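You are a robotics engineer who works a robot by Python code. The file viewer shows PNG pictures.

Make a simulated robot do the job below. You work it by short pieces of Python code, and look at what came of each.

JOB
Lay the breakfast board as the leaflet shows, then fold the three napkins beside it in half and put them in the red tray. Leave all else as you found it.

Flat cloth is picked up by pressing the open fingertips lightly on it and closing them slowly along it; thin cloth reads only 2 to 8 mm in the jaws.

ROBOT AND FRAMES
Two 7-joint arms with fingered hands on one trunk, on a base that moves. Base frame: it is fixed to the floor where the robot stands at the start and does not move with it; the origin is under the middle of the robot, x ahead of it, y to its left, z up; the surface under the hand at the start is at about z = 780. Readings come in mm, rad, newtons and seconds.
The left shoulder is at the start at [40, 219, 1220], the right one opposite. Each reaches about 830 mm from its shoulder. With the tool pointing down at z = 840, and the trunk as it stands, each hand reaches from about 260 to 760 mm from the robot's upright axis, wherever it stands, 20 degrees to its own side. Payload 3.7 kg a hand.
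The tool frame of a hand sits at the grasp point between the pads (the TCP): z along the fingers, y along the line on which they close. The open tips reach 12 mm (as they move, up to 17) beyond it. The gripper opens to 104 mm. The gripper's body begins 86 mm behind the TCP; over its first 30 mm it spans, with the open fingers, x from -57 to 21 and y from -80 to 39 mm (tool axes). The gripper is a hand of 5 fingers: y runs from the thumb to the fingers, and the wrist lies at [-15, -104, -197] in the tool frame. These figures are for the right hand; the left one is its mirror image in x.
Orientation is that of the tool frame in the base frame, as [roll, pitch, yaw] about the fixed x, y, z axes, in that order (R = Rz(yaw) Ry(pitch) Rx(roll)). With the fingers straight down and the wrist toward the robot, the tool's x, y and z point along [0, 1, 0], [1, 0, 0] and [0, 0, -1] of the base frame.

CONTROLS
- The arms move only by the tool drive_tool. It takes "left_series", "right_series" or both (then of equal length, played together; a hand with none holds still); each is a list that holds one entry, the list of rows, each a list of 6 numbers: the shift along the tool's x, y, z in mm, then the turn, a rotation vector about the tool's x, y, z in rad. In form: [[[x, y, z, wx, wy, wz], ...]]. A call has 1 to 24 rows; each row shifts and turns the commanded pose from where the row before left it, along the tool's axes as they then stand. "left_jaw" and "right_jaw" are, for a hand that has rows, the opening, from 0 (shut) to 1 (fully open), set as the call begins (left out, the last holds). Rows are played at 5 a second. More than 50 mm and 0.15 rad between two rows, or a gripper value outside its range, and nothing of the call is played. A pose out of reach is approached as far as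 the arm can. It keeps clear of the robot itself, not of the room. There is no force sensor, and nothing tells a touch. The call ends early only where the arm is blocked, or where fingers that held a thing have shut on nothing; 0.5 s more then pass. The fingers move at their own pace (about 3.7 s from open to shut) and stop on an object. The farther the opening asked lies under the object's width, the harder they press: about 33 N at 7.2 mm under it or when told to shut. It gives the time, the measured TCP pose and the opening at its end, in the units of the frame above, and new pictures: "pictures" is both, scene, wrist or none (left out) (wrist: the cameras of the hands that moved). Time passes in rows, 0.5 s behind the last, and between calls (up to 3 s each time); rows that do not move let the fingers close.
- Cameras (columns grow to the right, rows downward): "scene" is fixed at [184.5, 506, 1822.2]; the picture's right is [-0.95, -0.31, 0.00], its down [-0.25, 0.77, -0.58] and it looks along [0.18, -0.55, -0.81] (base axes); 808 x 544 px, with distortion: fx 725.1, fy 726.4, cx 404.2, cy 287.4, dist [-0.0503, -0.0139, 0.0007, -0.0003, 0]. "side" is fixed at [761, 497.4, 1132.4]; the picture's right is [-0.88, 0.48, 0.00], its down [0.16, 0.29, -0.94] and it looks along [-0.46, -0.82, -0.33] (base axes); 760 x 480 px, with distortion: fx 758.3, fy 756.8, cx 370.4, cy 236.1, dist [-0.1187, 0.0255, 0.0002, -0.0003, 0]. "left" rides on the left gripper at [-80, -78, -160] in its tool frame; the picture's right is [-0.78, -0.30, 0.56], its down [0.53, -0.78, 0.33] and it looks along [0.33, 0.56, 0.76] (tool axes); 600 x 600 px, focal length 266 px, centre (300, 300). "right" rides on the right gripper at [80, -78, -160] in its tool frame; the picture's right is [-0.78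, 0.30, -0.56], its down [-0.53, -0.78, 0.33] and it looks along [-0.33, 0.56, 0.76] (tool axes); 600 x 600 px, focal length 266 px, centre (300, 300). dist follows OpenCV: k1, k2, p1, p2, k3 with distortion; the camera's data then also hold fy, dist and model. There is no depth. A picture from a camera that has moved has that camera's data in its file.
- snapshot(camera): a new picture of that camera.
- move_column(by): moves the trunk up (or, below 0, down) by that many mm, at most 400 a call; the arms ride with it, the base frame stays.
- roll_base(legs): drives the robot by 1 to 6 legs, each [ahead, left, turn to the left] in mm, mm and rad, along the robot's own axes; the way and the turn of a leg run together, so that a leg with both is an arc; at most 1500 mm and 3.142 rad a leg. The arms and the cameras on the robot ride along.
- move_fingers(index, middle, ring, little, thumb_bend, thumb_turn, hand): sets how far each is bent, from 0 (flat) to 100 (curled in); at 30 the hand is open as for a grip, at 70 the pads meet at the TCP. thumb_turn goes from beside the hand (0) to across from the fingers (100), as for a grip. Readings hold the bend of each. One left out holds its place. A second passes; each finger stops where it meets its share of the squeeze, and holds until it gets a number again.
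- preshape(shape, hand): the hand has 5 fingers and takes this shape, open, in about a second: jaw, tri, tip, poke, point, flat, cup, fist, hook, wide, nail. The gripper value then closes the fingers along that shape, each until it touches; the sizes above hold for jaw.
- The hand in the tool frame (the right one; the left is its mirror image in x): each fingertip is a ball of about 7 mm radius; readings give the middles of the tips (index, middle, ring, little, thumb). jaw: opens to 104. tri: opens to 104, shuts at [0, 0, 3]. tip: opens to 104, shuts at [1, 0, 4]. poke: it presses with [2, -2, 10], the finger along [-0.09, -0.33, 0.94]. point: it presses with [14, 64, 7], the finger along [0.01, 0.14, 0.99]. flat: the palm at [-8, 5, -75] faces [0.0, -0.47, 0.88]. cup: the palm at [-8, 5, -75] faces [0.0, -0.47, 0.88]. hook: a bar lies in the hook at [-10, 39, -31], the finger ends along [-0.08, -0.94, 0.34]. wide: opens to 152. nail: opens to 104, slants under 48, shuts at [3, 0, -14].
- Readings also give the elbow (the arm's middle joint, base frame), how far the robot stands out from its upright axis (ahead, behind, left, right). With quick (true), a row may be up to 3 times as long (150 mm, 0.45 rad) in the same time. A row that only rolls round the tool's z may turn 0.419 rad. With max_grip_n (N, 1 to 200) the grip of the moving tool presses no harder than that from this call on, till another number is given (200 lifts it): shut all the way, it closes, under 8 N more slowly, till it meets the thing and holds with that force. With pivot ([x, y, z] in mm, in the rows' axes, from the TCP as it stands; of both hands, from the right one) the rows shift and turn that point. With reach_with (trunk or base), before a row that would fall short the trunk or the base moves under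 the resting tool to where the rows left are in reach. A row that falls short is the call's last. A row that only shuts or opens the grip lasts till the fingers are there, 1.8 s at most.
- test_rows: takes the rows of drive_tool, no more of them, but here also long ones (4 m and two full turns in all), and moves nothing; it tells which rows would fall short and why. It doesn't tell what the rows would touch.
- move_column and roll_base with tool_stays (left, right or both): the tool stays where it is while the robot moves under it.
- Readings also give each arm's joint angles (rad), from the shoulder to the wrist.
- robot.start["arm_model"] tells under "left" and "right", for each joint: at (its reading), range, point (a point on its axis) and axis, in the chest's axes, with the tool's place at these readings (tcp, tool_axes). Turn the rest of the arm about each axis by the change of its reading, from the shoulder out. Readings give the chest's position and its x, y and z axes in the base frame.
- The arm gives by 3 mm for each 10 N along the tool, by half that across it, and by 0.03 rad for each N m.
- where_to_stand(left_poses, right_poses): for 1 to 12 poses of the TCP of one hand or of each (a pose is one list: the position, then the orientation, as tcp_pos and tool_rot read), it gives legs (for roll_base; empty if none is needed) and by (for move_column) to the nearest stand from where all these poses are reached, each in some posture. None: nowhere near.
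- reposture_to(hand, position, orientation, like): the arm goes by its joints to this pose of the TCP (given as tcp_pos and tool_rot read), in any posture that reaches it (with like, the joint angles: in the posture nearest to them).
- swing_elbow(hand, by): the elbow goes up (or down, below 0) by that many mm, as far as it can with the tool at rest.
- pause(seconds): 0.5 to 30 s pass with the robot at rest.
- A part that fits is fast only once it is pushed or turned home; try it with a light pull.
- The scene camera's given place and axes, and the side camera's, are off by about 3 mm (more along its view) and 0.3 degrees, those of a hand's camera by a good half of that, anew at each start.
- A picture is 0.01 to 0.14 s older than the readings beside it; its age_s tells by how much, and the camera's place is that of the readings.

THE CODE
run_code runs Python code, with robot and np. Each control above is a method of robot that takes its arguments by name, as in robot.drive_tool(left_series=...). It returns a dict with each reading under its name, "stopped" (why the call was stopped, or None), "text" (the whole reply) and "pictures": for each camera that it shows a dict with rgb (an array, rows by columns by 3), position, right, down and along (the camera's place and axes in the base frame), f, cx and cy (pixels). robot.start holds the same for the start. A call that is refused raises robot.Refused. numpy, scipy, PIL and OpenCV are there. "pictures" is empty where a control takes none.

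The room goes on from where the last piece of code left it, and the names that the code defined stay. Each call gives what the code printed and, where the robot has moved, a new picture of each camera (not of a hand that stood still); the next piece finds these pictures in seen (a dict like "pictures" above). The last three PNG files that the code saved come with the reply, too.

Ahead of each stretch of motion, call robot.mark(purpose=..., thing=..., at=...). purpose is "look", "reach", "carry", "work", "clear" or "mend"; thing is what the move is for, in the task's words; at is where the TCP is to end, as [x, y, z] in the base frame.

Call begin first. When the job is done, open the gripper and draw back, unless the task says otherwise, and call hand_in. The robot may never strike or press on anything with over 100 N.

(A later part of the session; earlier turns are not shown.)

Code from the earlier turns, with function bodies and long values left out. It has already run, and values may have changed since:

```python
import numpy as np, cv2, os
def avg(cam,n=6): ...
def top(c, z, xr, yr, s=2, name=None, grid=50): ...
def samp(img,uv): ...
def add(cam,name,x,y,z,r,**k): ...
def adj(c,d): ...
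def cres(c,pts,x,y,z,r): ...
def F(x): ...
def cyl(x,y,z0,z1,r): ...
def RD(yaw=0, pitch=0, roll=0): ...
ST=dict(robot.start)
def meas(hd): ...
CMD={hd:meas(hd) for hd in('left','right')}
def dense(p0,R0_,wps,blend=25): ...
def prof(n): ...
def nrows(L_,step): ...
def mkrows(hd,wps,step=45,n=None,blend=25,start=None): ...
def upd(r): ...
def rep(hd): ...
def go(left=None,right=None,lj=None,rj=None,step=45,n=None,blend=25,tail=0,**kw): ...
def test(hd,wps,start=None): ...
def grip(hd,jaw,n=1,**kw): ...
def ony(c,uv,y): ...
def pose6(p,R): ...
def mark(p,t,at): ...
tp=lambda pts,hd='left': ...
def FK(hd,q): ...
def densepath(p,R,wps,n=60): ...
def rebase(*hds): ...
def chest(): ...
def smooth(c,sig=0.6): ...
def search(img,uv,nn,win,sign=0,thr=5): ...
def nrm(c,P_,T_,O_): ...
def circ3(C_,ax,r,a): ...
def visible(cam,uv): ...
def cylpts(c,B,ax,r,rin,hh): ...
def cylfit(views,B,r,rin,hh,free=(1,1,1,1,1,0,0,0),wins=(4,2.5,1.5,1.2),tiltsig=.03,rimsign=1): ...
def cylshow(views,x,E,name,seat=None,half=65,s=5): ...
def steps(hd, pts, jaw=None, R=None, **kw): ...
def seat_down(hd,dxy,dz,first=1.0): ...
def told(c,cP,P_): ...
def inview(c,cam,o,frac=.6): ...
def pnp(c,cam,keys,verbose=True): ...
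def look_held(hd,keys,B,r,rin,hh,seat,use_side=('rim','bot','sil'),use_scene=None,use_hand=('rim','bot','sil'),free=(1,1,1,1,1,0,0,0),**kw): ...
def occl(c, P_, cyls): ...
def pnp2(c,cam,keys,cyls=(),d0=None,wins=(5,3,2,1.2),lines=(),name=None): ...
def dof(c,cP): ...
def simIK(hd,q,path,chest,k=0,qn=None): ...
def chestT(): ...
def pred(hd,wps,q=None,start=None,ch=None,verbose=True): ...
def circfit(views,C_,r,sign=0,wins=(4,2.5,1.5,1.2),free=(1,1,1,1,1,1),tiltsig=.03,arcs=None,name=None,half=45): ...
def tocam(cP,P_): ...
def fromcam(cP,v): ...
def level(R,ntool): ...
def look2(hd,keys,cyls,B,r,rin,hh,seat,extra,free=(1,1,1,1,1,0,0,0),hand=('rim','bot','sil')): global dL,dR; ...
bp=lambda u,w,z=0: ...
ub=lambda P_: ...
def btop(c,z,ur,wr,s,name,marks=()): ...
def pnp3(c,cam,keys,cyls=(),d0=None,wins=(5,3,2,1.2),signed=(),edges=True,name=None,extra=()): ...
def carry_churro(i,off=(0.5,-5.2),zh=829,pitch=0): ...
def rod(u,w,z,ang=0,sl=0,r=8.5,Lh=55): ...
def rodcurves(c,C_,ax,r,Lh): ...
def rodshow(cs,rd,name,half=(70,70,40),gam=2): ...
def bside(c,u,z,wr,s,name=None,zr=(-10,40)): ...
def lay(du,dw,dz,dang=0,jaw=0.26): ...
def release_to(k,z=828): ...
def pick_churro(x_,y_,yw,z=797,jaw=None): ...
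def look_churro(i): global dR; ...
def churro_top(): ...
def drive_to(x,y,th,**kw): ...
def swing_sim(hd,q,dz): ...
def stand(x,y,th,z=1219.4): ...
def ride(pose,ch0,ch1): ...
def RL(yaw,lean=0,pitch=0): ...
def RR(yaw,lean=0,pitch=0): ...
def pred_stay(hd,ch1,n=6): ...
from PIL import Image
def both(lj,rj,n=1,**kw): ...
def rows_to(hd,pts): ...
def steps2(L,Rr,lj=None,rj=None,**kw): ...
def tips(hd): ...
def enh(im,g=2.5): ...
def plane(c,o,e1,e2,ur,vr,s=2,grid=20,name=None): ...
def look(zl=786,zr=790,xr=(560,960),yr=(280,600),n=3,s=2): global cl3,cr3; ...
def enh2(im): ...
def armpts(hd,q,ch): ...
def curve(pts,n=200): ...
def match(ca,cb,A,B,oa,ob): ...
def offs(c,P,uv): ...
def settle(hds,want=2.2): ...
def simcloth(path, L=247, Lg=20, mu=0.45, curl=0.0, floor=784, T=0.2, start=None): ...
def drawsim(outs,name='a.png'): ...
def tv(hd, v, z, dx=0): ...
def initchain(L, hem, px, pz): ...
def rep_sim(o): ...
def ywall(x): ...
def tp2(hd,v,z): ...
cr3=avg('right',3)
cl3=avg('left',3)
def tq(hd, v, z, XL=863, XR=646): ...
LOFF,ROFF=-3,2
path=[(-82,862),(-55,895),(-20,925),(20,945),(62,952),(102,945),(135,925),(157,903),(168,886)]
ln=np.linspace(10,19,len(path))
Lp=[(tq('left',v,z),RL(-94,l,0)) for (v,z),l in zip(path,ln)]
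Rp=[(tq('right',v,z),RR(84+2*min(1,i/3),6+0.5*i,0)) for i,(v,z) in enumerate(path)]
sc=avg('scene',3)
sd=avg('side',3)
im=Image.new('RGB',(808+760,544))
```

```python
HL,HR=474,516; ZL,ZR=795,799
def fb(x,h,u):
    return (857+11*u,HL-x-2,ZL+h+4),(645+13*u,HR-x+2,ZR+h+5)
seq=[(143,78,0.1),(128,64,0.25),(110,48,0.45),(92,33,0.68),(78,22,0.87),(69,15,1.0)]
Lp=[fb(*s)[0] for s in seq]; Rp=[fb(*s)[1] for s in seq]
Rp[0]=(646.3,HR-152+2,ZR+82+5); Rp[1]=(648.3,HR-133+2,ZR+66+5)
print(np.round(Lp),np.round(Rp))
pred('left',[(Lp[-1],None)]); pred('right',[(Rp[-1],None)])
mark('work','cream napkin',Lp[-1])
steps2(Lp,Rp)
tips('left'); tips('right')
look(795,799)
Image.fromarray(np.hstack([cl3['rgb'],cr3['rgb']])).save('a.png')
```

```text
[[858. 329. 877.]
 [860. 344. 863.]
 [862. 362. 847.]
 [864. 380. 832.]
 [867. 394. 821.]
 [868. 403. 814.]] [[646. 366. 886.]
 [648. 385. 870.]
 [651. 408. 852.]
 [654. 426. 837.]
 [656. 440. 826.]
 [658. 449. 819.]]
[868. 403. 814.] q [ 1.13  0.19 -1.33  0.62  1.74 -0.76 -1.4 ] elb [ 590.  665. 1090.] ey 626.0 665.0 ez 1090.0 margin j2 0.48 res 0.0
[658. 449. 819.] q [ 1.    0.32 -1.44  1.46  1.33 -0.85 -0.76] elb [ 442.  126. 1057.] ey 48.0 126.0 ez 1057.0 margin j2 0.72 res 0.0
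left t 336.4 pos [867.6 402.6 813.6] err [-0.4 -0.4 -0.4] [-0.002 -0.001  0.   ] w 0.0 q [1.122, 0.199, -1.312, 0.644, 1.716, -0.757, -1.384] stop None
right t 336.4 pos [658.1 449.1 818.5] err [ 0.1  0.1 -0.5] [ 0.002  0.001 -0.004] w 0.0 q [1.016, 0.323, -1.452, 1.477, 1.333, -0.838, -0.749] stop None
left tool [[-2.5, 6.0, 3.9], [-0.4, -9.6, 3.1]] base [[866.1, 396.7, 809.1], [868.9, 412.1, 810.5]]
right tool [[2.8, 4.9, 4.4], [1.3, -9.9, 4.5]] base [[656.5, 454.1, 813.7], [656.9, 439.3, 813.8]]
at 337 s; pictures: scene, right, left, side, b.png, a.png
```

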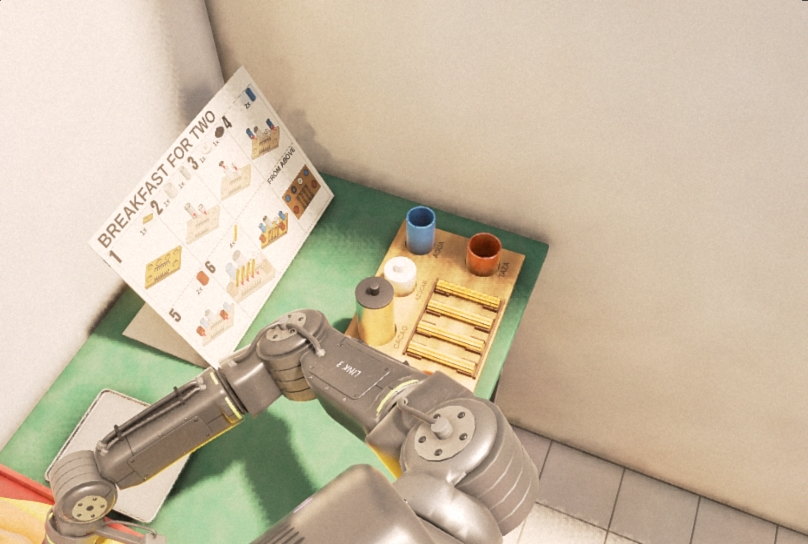

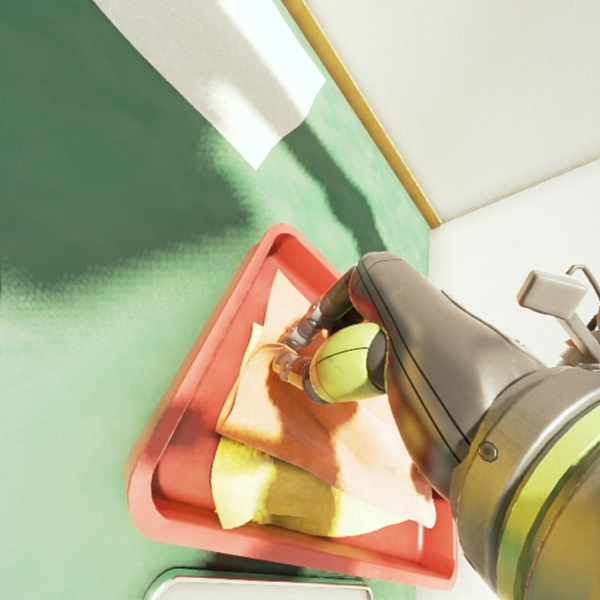

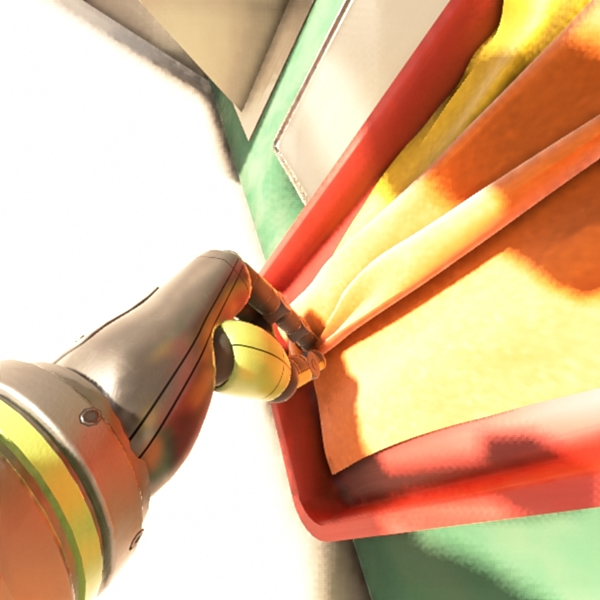

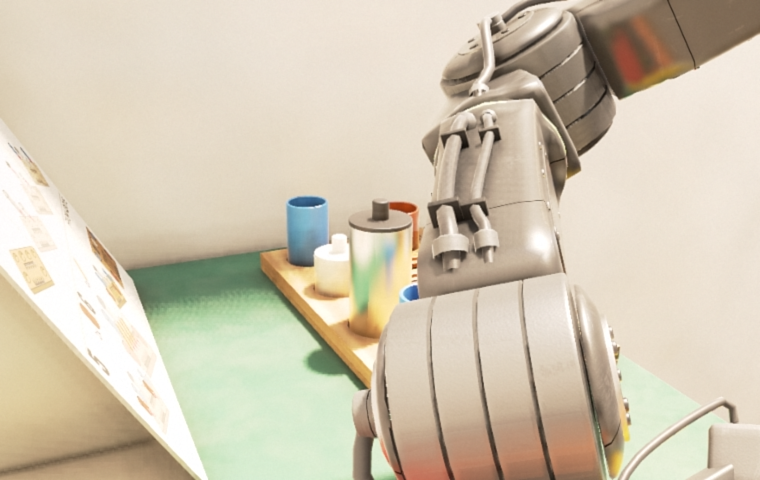

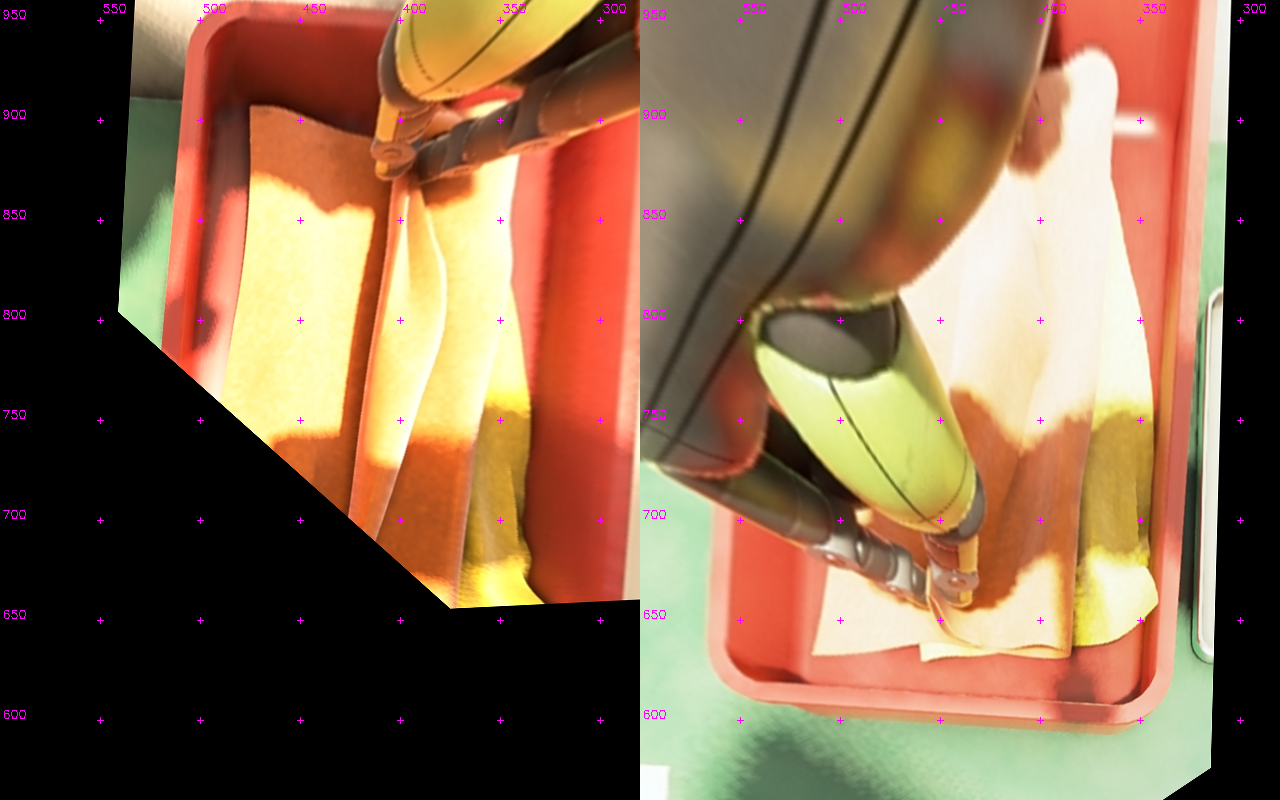

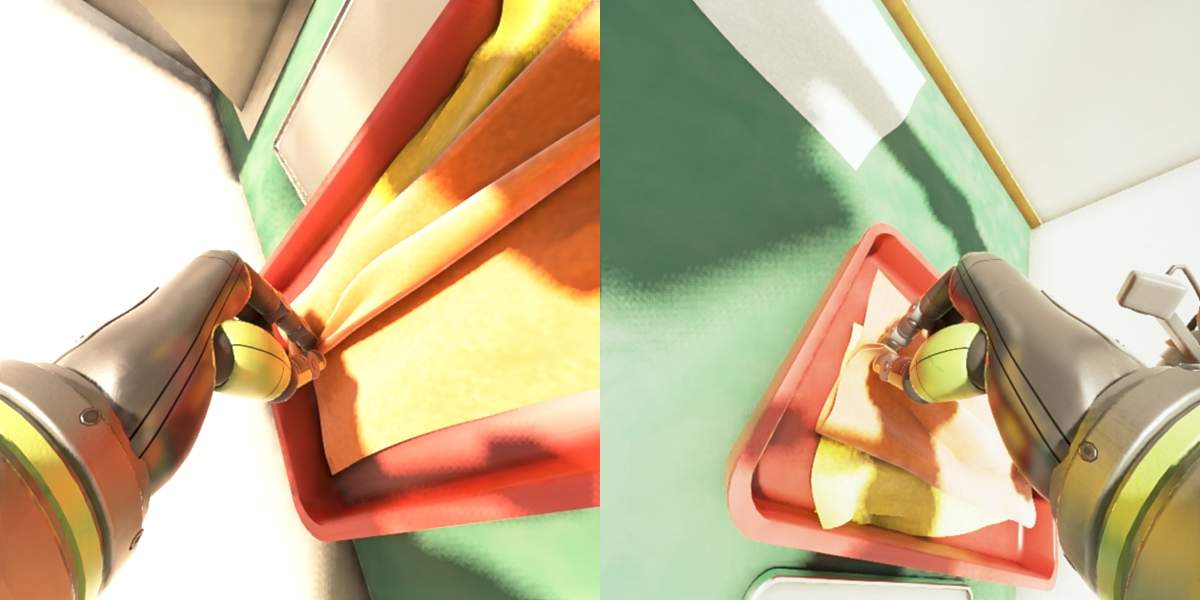

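```python
cl3=avg('left',6); cr3=avg('right',6)
a=Image.fromarray(cl3['rgb'][100:480,280:600]).resize((960,1140),Image.LANCZOS); a.save('a.png')
b=Image.fromarray(cr3['rgb'][250:560,190:480]).resize((1160,1240),Image.LANCZOS); b.save('b.png')
```

```text
at 337 s; pictures: a.png, b.png
```

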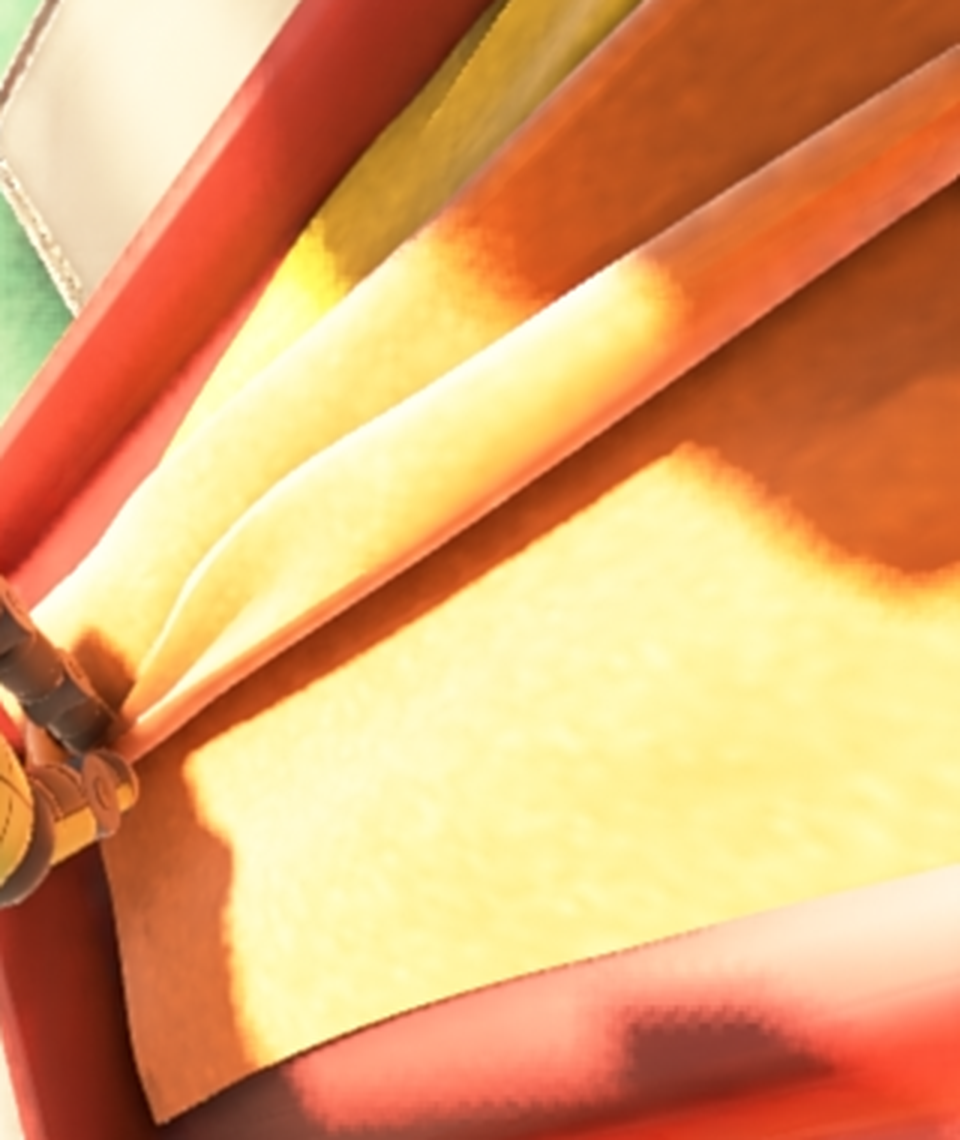

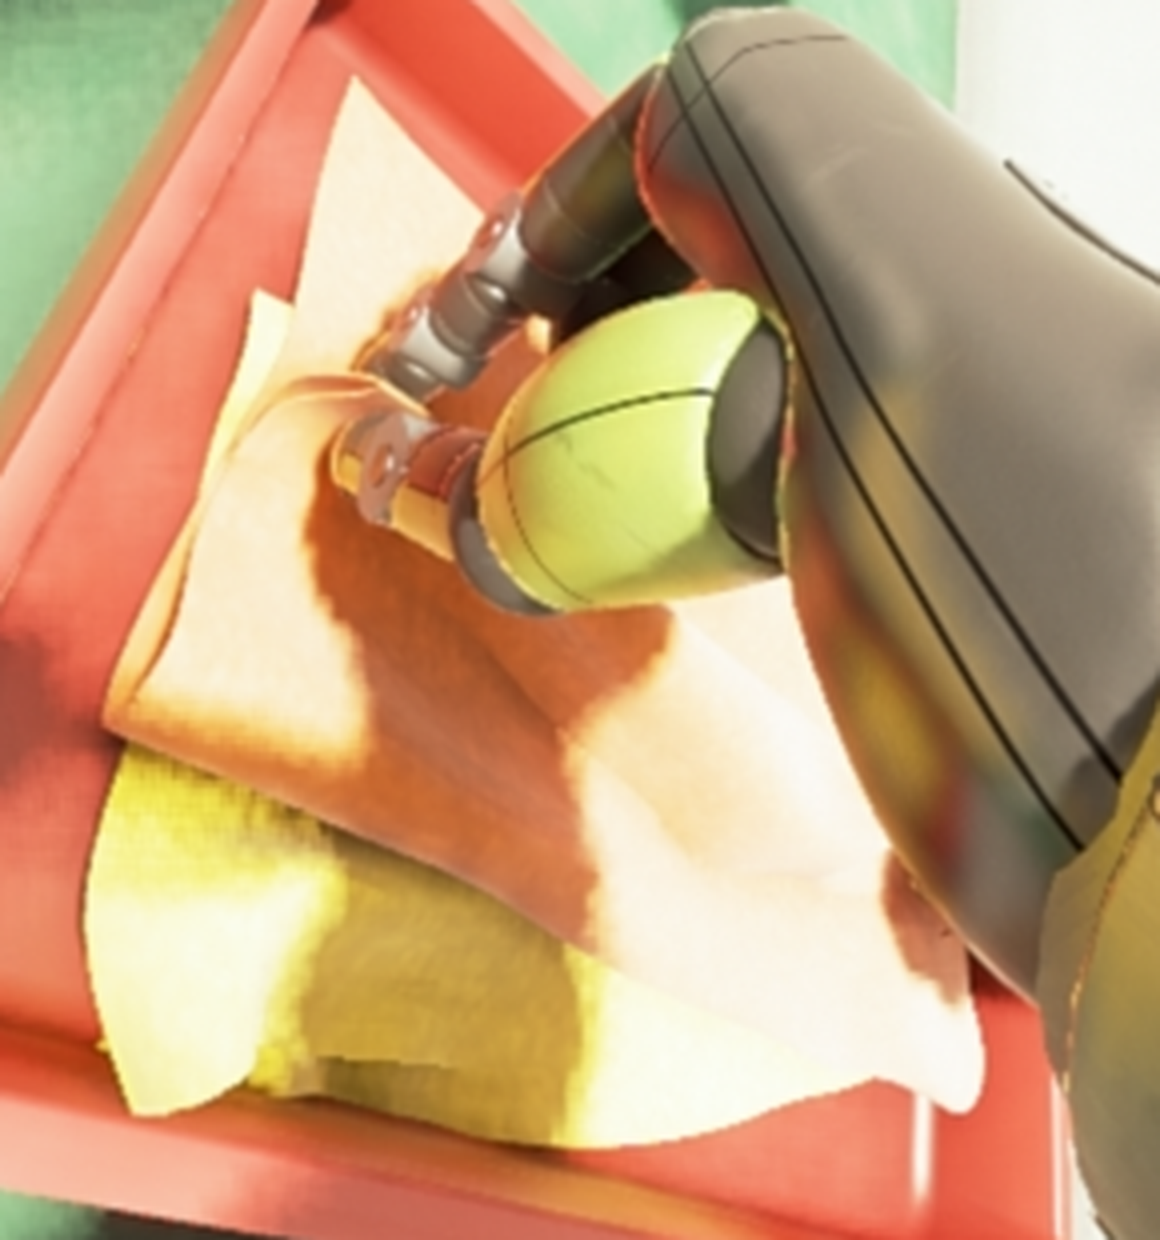

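```python
mark('clear','cream napkin',CMD['left'][0]+[0,55,30])
both(0.28,0.28,1)
tips('left'); tips('right')
look(797,801)
Image.fromarray(np.hstack([cl3['rgb'],cr3['rgb']])).save('a.png')
for p in (10,20):
    print(p,RL(-94,19,p).round(2))
    pred('left',[(CMD['left'][0]+[3,50,12],RL(-94,19,p))])
for p in (-10,10):
    print(p,RR(86,10,p).round(2))
    pred('right',[(CMD['right'][0]+[3,50,12],RR(86,10,p))])
```

```text
left t 338.4 pos [867.7 402.2 814. ] err [-0.3 -0.8  0. ] [-0.    -0.001 -0.   ] w 30.0 q [1.124, 0.197, -1.314, 0.644, 1.716, -0.757, -1.382] stop None
right t 338.4 pos [658.6 449.5 818.6] err [ 0.6  0.5 -0.4] [ 0.002  0.001 -0.004] w 31.1 q [1.016, 0.321, -1.452, 1.473, 1.333, -0.838, -0.75] stop None
left tool [[-0.3, 22.1, 4.2], [0.0, -22.8, 3.1]] base [[867.2, 380.1, 809.9], [870.3, 424.9, 811.1]]
right tool [[-0.6, 21.8, 4.1], [0.4, -22.5, 3.0]] base [[661.5, 471.2, 814.7], [657.1, 427.1, 815.5]]
10 [[ 0.95 -0.07  0.31]
 [-0.01 -0.98 -0.19]
 [ 0.32  0.17 -0.93]]
[871. 453. 826.] q [ 1.03  0.37 -1.15  0.75  1.89 -0.8  -1.59] elb [ 580.  726. 1072.] ey 665.0 726.0 ez 1072.0 margin j4 0.58 res 0.0
20 [[ 0.95 -0.07  0.3 ]
 [ 0.05 -0.94 -0.35]
 [ 0.31  0.34 -0.89]]
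[871. 453. 826.] q [ 0.96  0.35 -0.99  0.65  2.05 -0.87 -1.82] elb [ 571.  723. 1055.] ey 665.0 723.0 ez 1055.0 margin j4 0.58 res 0.0
-10 [[-0.98  0.07  0.16]
 [ 0.04  0.98 -0.18]
 [-0.17 -0.17 -0.97]]
[661. 499. 831.] q [ 1.11  0.11 -1.53  1.38  1.2  -0.99 -0.54] elb [ 480.  187. 1079.] ey 126.0 187.0 ez 1059.0 margin j2 0.51 res 0.0
10 [[-0.98  0.07  0.19]
 [ 0.1   0.98  0.16]
 [-0.17  0.17 -0.97]]
[661. 499. 831.] q [ 0.95  0.26 -1.39  1.43  1.43 -0.74 -0.85] elb [ 441.  144. 1043.] ey 126.0 144.0 ez 1043.0 margin j2 0.66 res 0.0
at 338 s; pictures: scene, right, left, side, b.png, a.png
```

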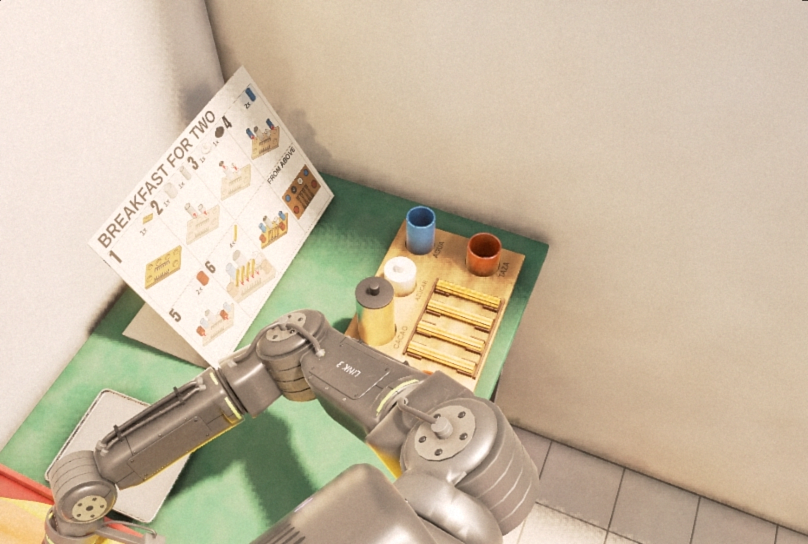

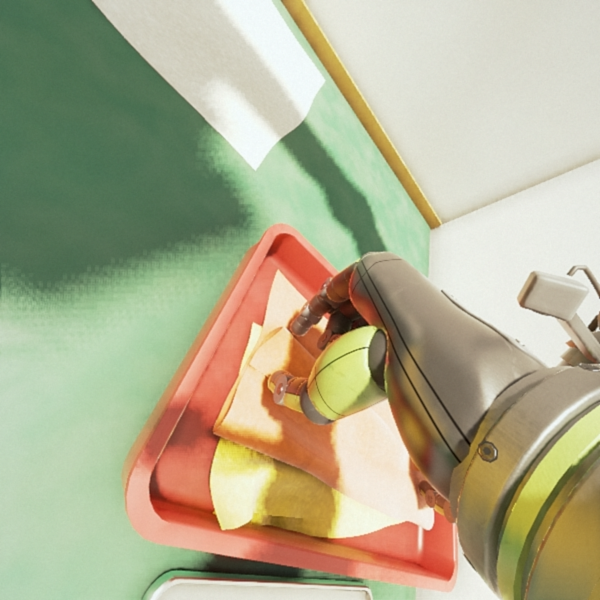

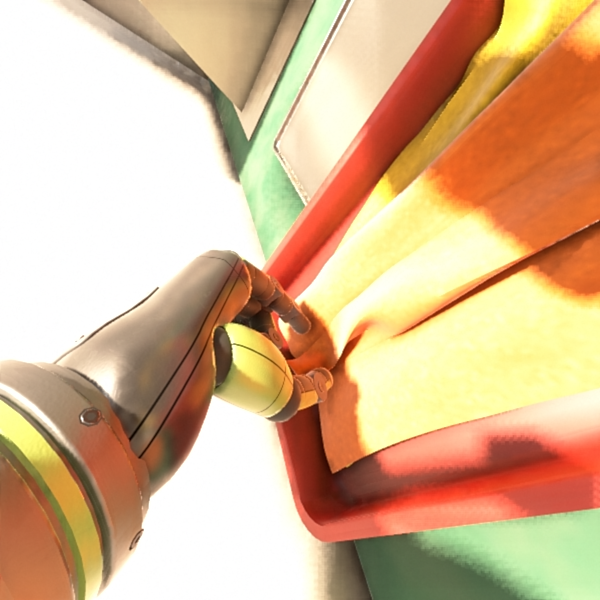

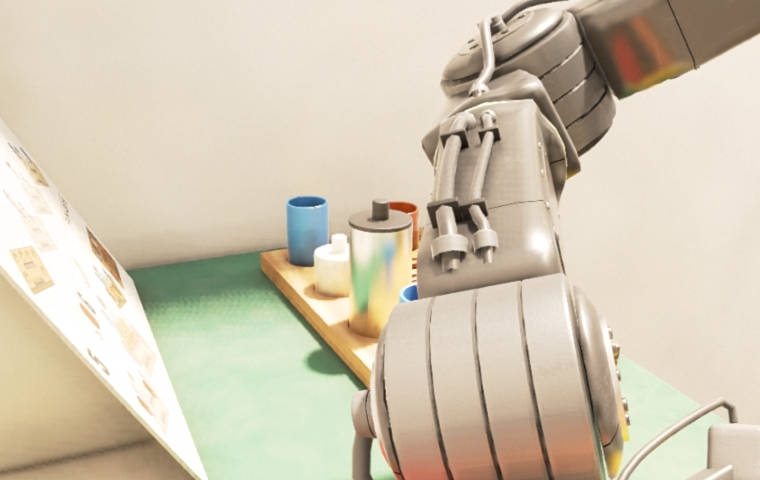

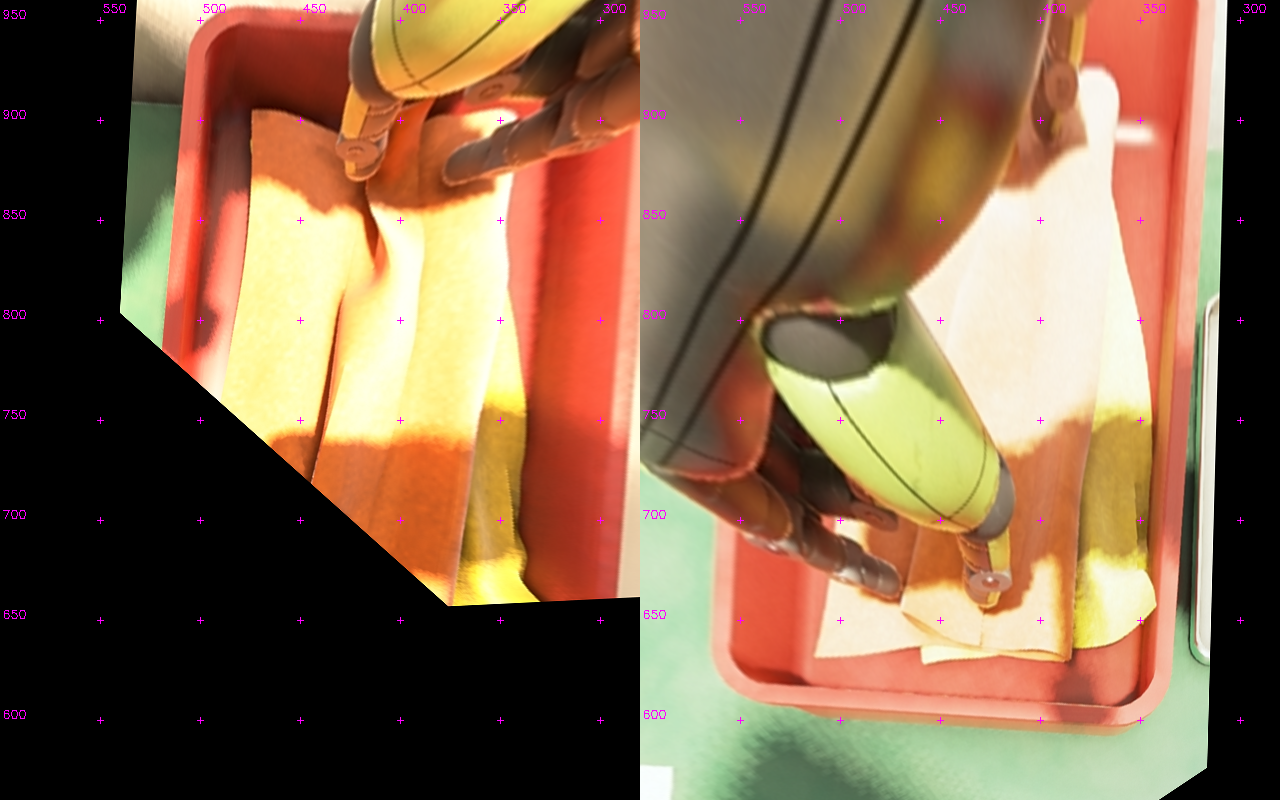

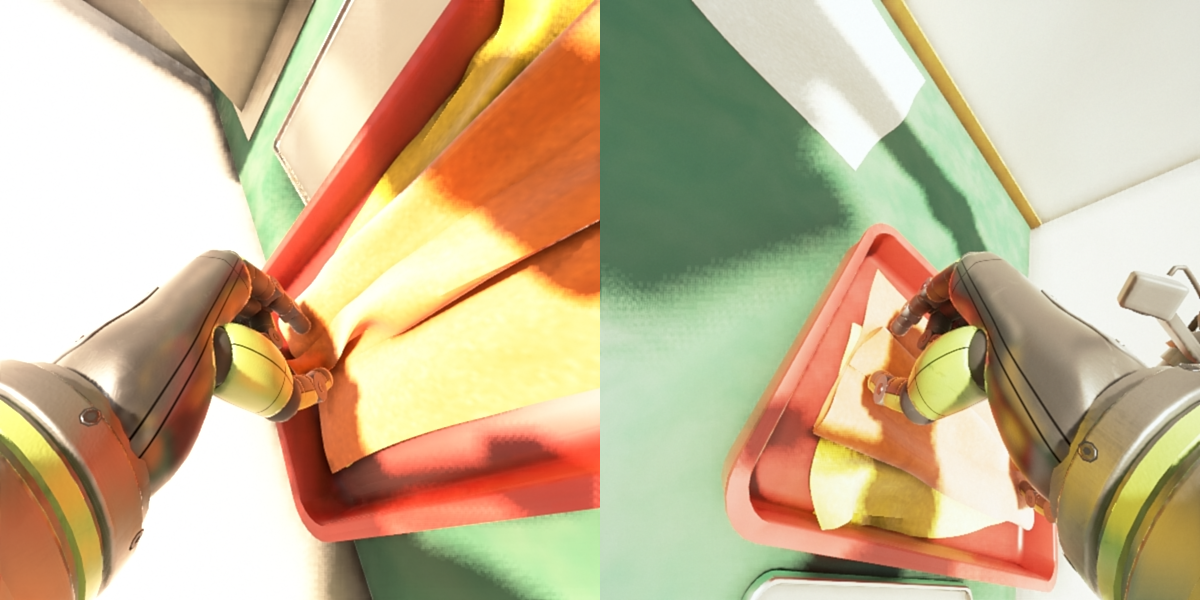

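```python
cl3=avg('left',8); cr3=avg('right',8)
a=Image.fromarray(enh(cl3['rgb'],1.6)[100:480,270:600]).resize((990,1140),Image.LANCZOS); a.save('a.png')
b=Image.fromarray(enh(cr3['rgb'],2.0)[270:550,200:460]).resize((1170,1260),Image.LANCZOS); b.save('b.png')
t=top(cl3,800,(650,930),(320,510),4.5,grid=20); Image.fromarray(t[:,:,2]).save('c.png')
```

```text
at 338 s; pictures: a.png, b.png, c.png
```

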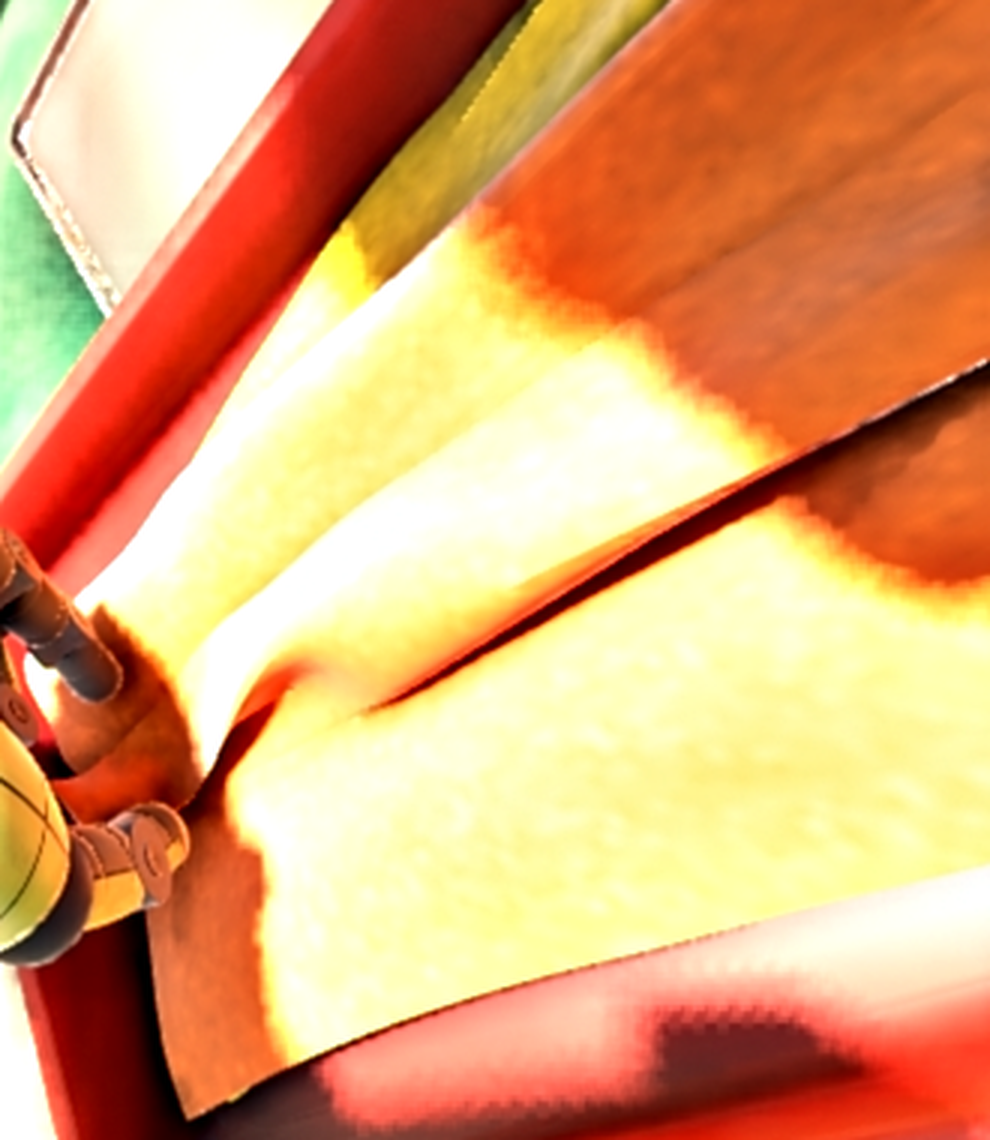

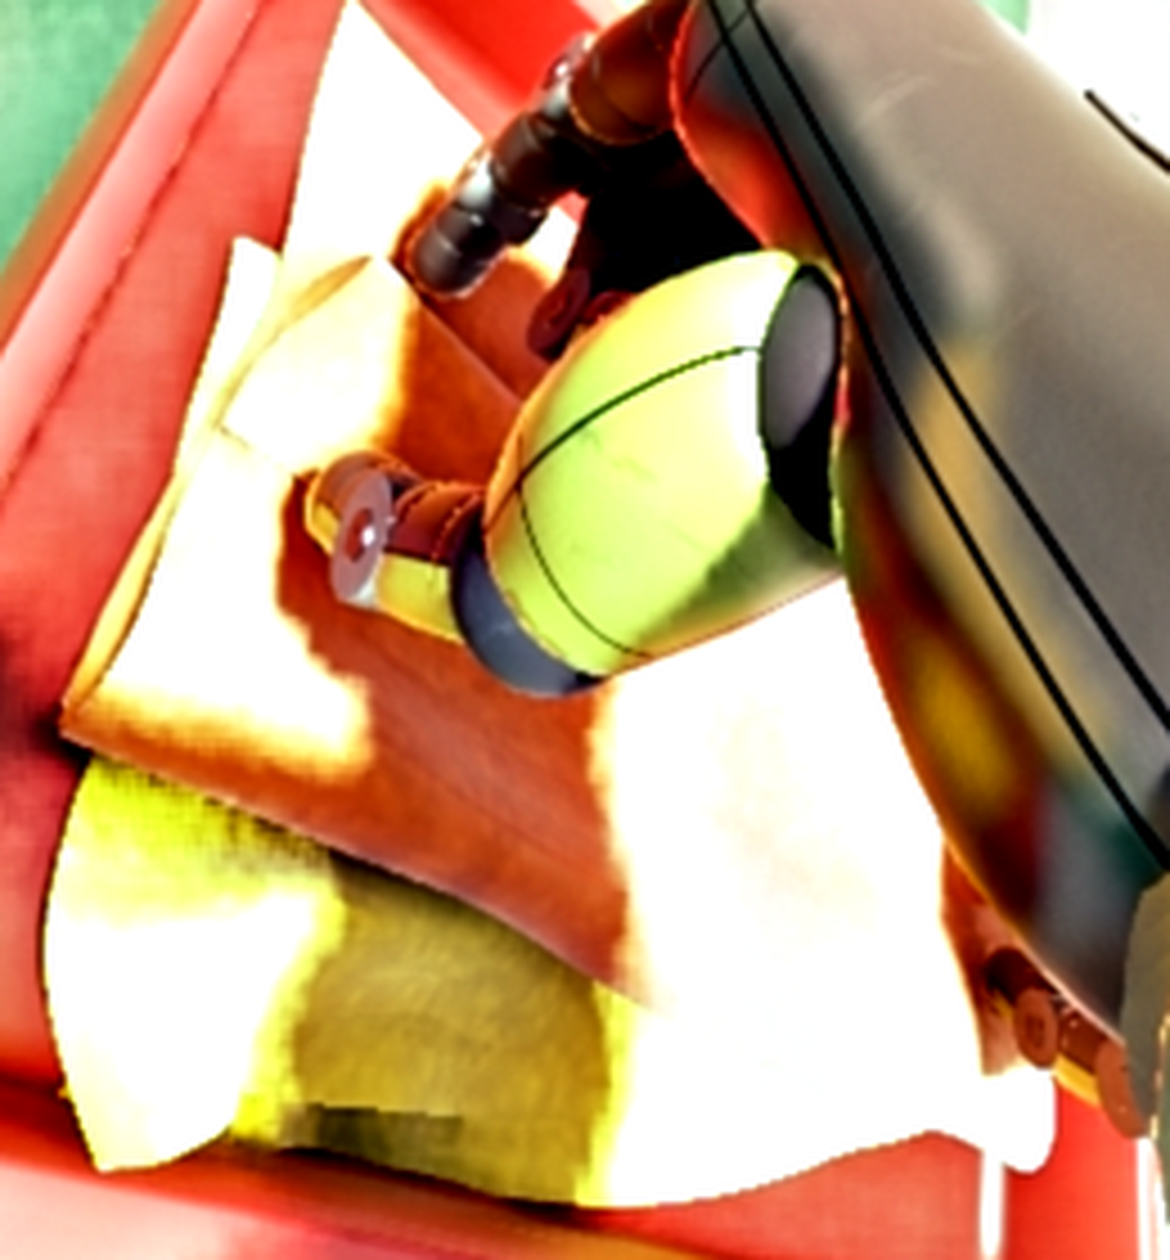

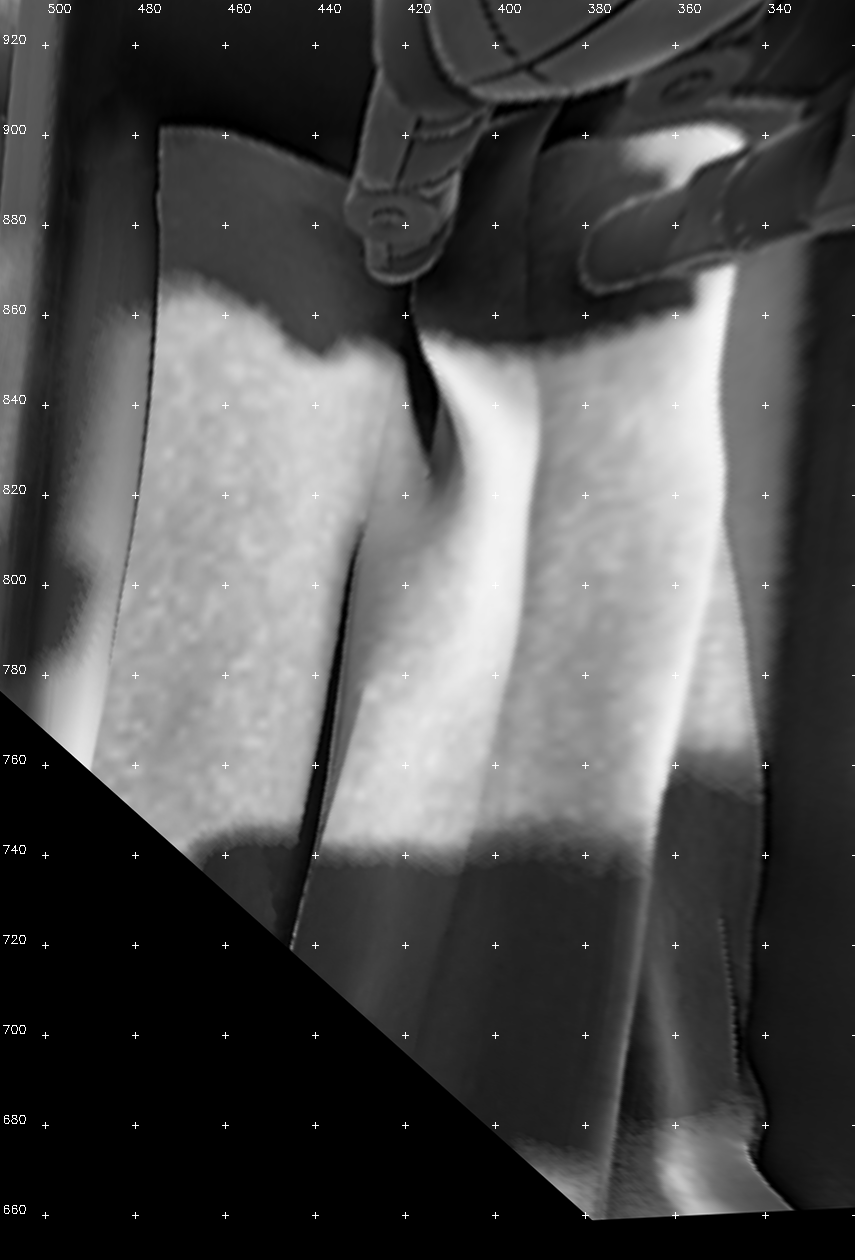

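```python
ftL=np.array(ST['left_fingertips']); ftR=np.array(ST['right_fingertips']); print(ftL,ftR)
def tipposes(hd,idx,seq,Rf):
    ft=np.array(ST[hd+'_fingertips']); out=[]
    for p,pit in seq:
        R=Rf(pit); tcp=np.array(p,float)-R@ft[idx]; out.append((tcp,R))
        print(hd,np.round(p),'pit',pit,'tcp',tcp.round(),'tips',(ft@R.T+tcp).round().astype(int).tolist())
    return out
sL=[((867,379,805),-9),((867.5,390,804),-15),((868.5,408,805),-20),((869.5,427,810),-22),((870.5,445,816),-22),((871.5,463,821),-22),((872,476,830),-22)]
sR=[((657,422,812),8),((657.5,432,811),15),((658.5,449,813),21),((660,467,818),24),((661,485,822),24),((662,502,826),24),((663,514,835),24)]
PL=tipposes('left',0,sL,lambda p:RL(-94,19,p)); PR=tipposes('right',4,sR,lambda p:RR(86,10,p))
pred('left',PL); pred('right',PR);
```

```text
[[ -0.3  22.1   4.2]
 [  8.8  -3.1 -48.4]
 [ 25.5  -6.7 -55.1]
 [ 35.8  -8.  -62.1]
 [  0.  -22.8   3.1]] [[ -0.6  21.8   4.1]
 [ -8.1  -2.8 -47.2]
 [-25.8  -6.8 -55.8]
 [-37.3  -7.9 -62.1]
 [  0.4 -22.5   3. ]]
left [867 379 805] pit -9 tcp [867. 400. 812.] tips [[867, 379, 805], [860, 396, 861], [873, 397, 873], [881, 396, 883], [870, 423, 813]]
left [868. 390. 804.] pit -15 tcp [868. 410. 814.] tips [[868, 390, 804], [860, 401, 861], [873, 401, 874], [881, 399, 884], [870, 433, 817]]
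left [868. 408. 805.] pit -20 tcp [869. 427. 816.] tips [[868, 408, 805], [860, 414, 863], [874, 413, 875], [881, 410, 885], [871, 450, 821]]
left [870. 427. 810.] pit -22 tcp [870. 446. 822.] tips [[870, 427, 810], [861, 431, 868], [875, 429, 881], [882, 426, 890], [872, 468, 828]]
left [870. 445. 816.] pit -22 tcp [871. 464. 828.] tips [[870, 445, 816], [862, 449, 874], [876, 447, 887], [883, 444, 896], [873, 486, 834]]
left [872. 463. 821.] pit -22 tcp [872. 482. 833.] tips [[872, 463, 821], [863, 467, 879], [877, 465, 892], [884, 462, 901], [874, 504, 839]]
left [872 476 830] pit -22 tcp [872. 495. 842.] tips [[872, 476, 830], [864, 480, 888], [877, 478, 901], [885, 475, 910], [875, 517, 848]]
right [657 422 812] pit 8 tcp [658. 444. 818.] tips [[661, 466, 817], [658, 434, 865], [673, 428, 876], [683, 425, 884], [657, 422, 812]]
right [658. 432. 811.] pit 15 tcp [659. 453. 820.] tips [[662, 475, 822], [658, 438, 865], [673, 430, 875], [683, 426, 883], [658, 432, 811]]
right [658. 449. 813.] pit 21 tcp [660. 469. 824.] tips [[663, 491, 828], [658, 449, 868], [674, 440, 877], [683, 436, 884], [658, 449, 813]]
right [660 467 818] pit 24 tcp [661. 486. 830.] tips [[664, 508, 835], [659, 464, 873], [675, 455, 881], [685, 450, 888], [660, 467, 818]]
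right [661 485 822] pit 24 tcp [662. 504. 834.] tips [[665, 526, 839], [660, 482, 877], [676, 473, 885], [686, 468, 892], [661, 485, 822]]
right [662 502 826] pit 24 tcp [663. 521. 838.] tips [[666, 543, 843], [661, 499, 881], [677, 490, 889], [687, 485, 896], [662, 502, 826]]
right [663 514 835] pit 24 tcp [664. 533. 847.] tips [[667, 555, 852], [662, 511, 890], [678, 502, 898], [688, 497, 905], [663, 514, 835]]
[867. 400. 812.] q [ 1.18  0.1  -1.42  0.55  1.62 -0.8  -1.27] elb [ 592.  638. 1102.] ey 638.0 665.0 ez 1088.0 margin j2 0.51 res 0.0
[868. 410. 814.] q [ 1.21  0.08 -1.49  0.54  1.55 -0.85 -1.2 ] elb [ 594.  630. 1110.] ey 630.0 638.0 ez 1102.0 margin j2 0.48 res 0.0
[869. 427. 816.] q [ 1.24  0.09 -1.54  0.56  1.5  -0.89 -1.14] elb [ 597.  633. 1116.] ey 630.0 633.0 ez 1110.0 margin j2 0.48 res 0.0
[870. 446. 822.] q [ 1.25  0.15 -1.56  0.65  1.48 -0.91 -1.1 ] elb [ 601.  650. 1121.] ey 633.0 650.0 ez 1116.0 margin j2 0.49 res 0.0
[871. 464. 828.] q [ 1.26  0.22 -1.57  0.73  1.47 -0.92 -1.08] elb [ 604.  672. 1125.] ey 650.0 672.0 ez 1121.0 margin j2 0.55 res 0.0
[872. 482. 833.] q [ 1.27  0.28 -1.57  0.8   1.47 -0.93 -1.07] elb [ 606.  691. 1128.] ey 672.0 691.0 ez 1125.0 margin j2 0.62 res 0.0
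[872. 495. 842.] q [ 1.28  0.33 -1.57  0.86  1.47 -0.94 -1.06] elb [ 607.  706. 1133.] ey 691.0 706.0 ez 1128.0 margin j2 0.68 res 0.0
[658. 444. 818.] q [ 0.94  0.38 -1.38  1.46  1.49 -0.76 -0.95] elb [ 424.  111. 1045.] ey 111.0 126.0 ez 1045.0 margin j2 0.72 res 0.0
[659. 453. 820.] q [ 0.87  0.39 -1.31  1.43  1.62 -0.73 -1.11] elb [ 411.  112. 1030.] ey 111.0 112.0 ez 1030.0 margin j2 0.78 res 0.0
[660. 469. 824.] q [ 0.81  0.36 -1.25  1.4   1.72 -0.71 -1.24] elb [ 404.  120. 1016.] ey 112.0 120.0 ez 1016.0 margin j2 0.76 res 0.0
[661. 486. 830.] q [ 0.79  0.33 -1.23  1.38  1.75 -0.7  -1.27] elb [ 404.  130. 1010.] ey 120.0 130.0 ez 1010.0 margin j2 0.73 res 0.0
[662. 504. 834.] q [ 0.81  0.29 -1.25  1.37  1.72 -0.68 -1.23] elb [ 411.  140. 1011.] ey 130.0 140.0 ez 1010.0 margin j2 0.70 res 0.0
[663. 521. 838.] q [ 0.82  0.26 -1.27  1.36  1.69 -0.66 -1.18] elb [ 418.  150. 1013.] ey 140.0 150.0 ez 1011.0 margin j2 0.66 res 0.0
[664. 533. 847.] q [ 0.84  0.24 -1.28  1.37  1.66 -0.65 -1.13] elb [ 425.  155. 1017.] ey 150.0 155.0 ez 1013.0 margin j2 0.64 res 0.0
at 338 s; pictures: none, as the robot has not moved
```

```python
sL[0]=((867,379,805),-8)
PL=tipposes('left',0,sL,lambda p:RL(-94,19,p))
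mark('work','cream napkin',PL[5][0])
steps2(PL[:4],PR[:4])
tips('left'); tips('right')
look(800,805,n=4)
Image.fromarray(np.hstack([cl3['rgb'],cr3['rgb']])).save('a.png')
```

```text
left [867 379 805] pit -8 tcp [867. 400. 812.] tips [[867, 379, 805], [860, 397, 861], [873, 398, 873], [881, 398, 883], [870, 423, 812]]
left [868. 390. 804.] pit -15 tcp [868. 410. 814.] tips [[868, 390, 804], [860, 401, 861], [873, 401, 874], [881, 399, 884], [870, 433, 817]]
left [868. 408. 805.] pit -20 tcp [869. 427. 816.] tips [[868, 408, 805], [860, 414, 863], [874, 413, 875], [881, 410, 885], [871, 450, 821]]
left [870. 427. 810.] pit -22 tcp [870. 446. 822.] tips [[870, 427, 810], [861, 431, 868], [875, 429, 881], [882, 426, 890], [872, 468, 828]]
left [870. 445. 816.] pit -22 tcp [871. 464. 828.] tips [[870, 445, 816], [862, 449, 874], [876, 447, 887], [883, 444, 896], [873, 486, 834]]
left [872. 463. 821.] pit -22 tcp [872. 482. 833.] tips [[872, 463, 821], [863, 467, 879], [877, 465, 892], [884, 462, 901], [874, 504, 839]]
left [872 476 830] pit -22 tcp [872. 495. 842.] tips [[872, 476, 830], [864, 480, 888], [877, 478, 901], [885, 475, 910], [875, 517, 848]]
left t 339.7 pos [869.8 445.6 822.6] err [ 0.1 -0.4  0.5] [0.    0.002 0.001] w 30.0 q [1.265, 0.155, -1.597, 0.663, 1.501, -0.904, -1.08] stop None
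right t 339.7 pos [661.7 486.4 829.6] err [ 0.5  0.1 -0.3] [ 0.     0.001 -0.001] w 31.1 q [0.791, 0.33, -1.223, 1.381, 1.747, -0.698, -1.267] stop None
left tool [[-0.3, 22.1, 4.2], [0.0, -22.8, 3.1]] base [[869.6, 426.6, 810.5], [872.3, 467.7, 828.4]]
right tool [[-0.6, 21.8, 4.1], [0.4, -22.5, 3.0]] base [[664.5, 507.8, 834.9], [660.4, 467.1, 817.7]]
at 340 s; pictures: scene, right, left, side, b.png, a.png
```

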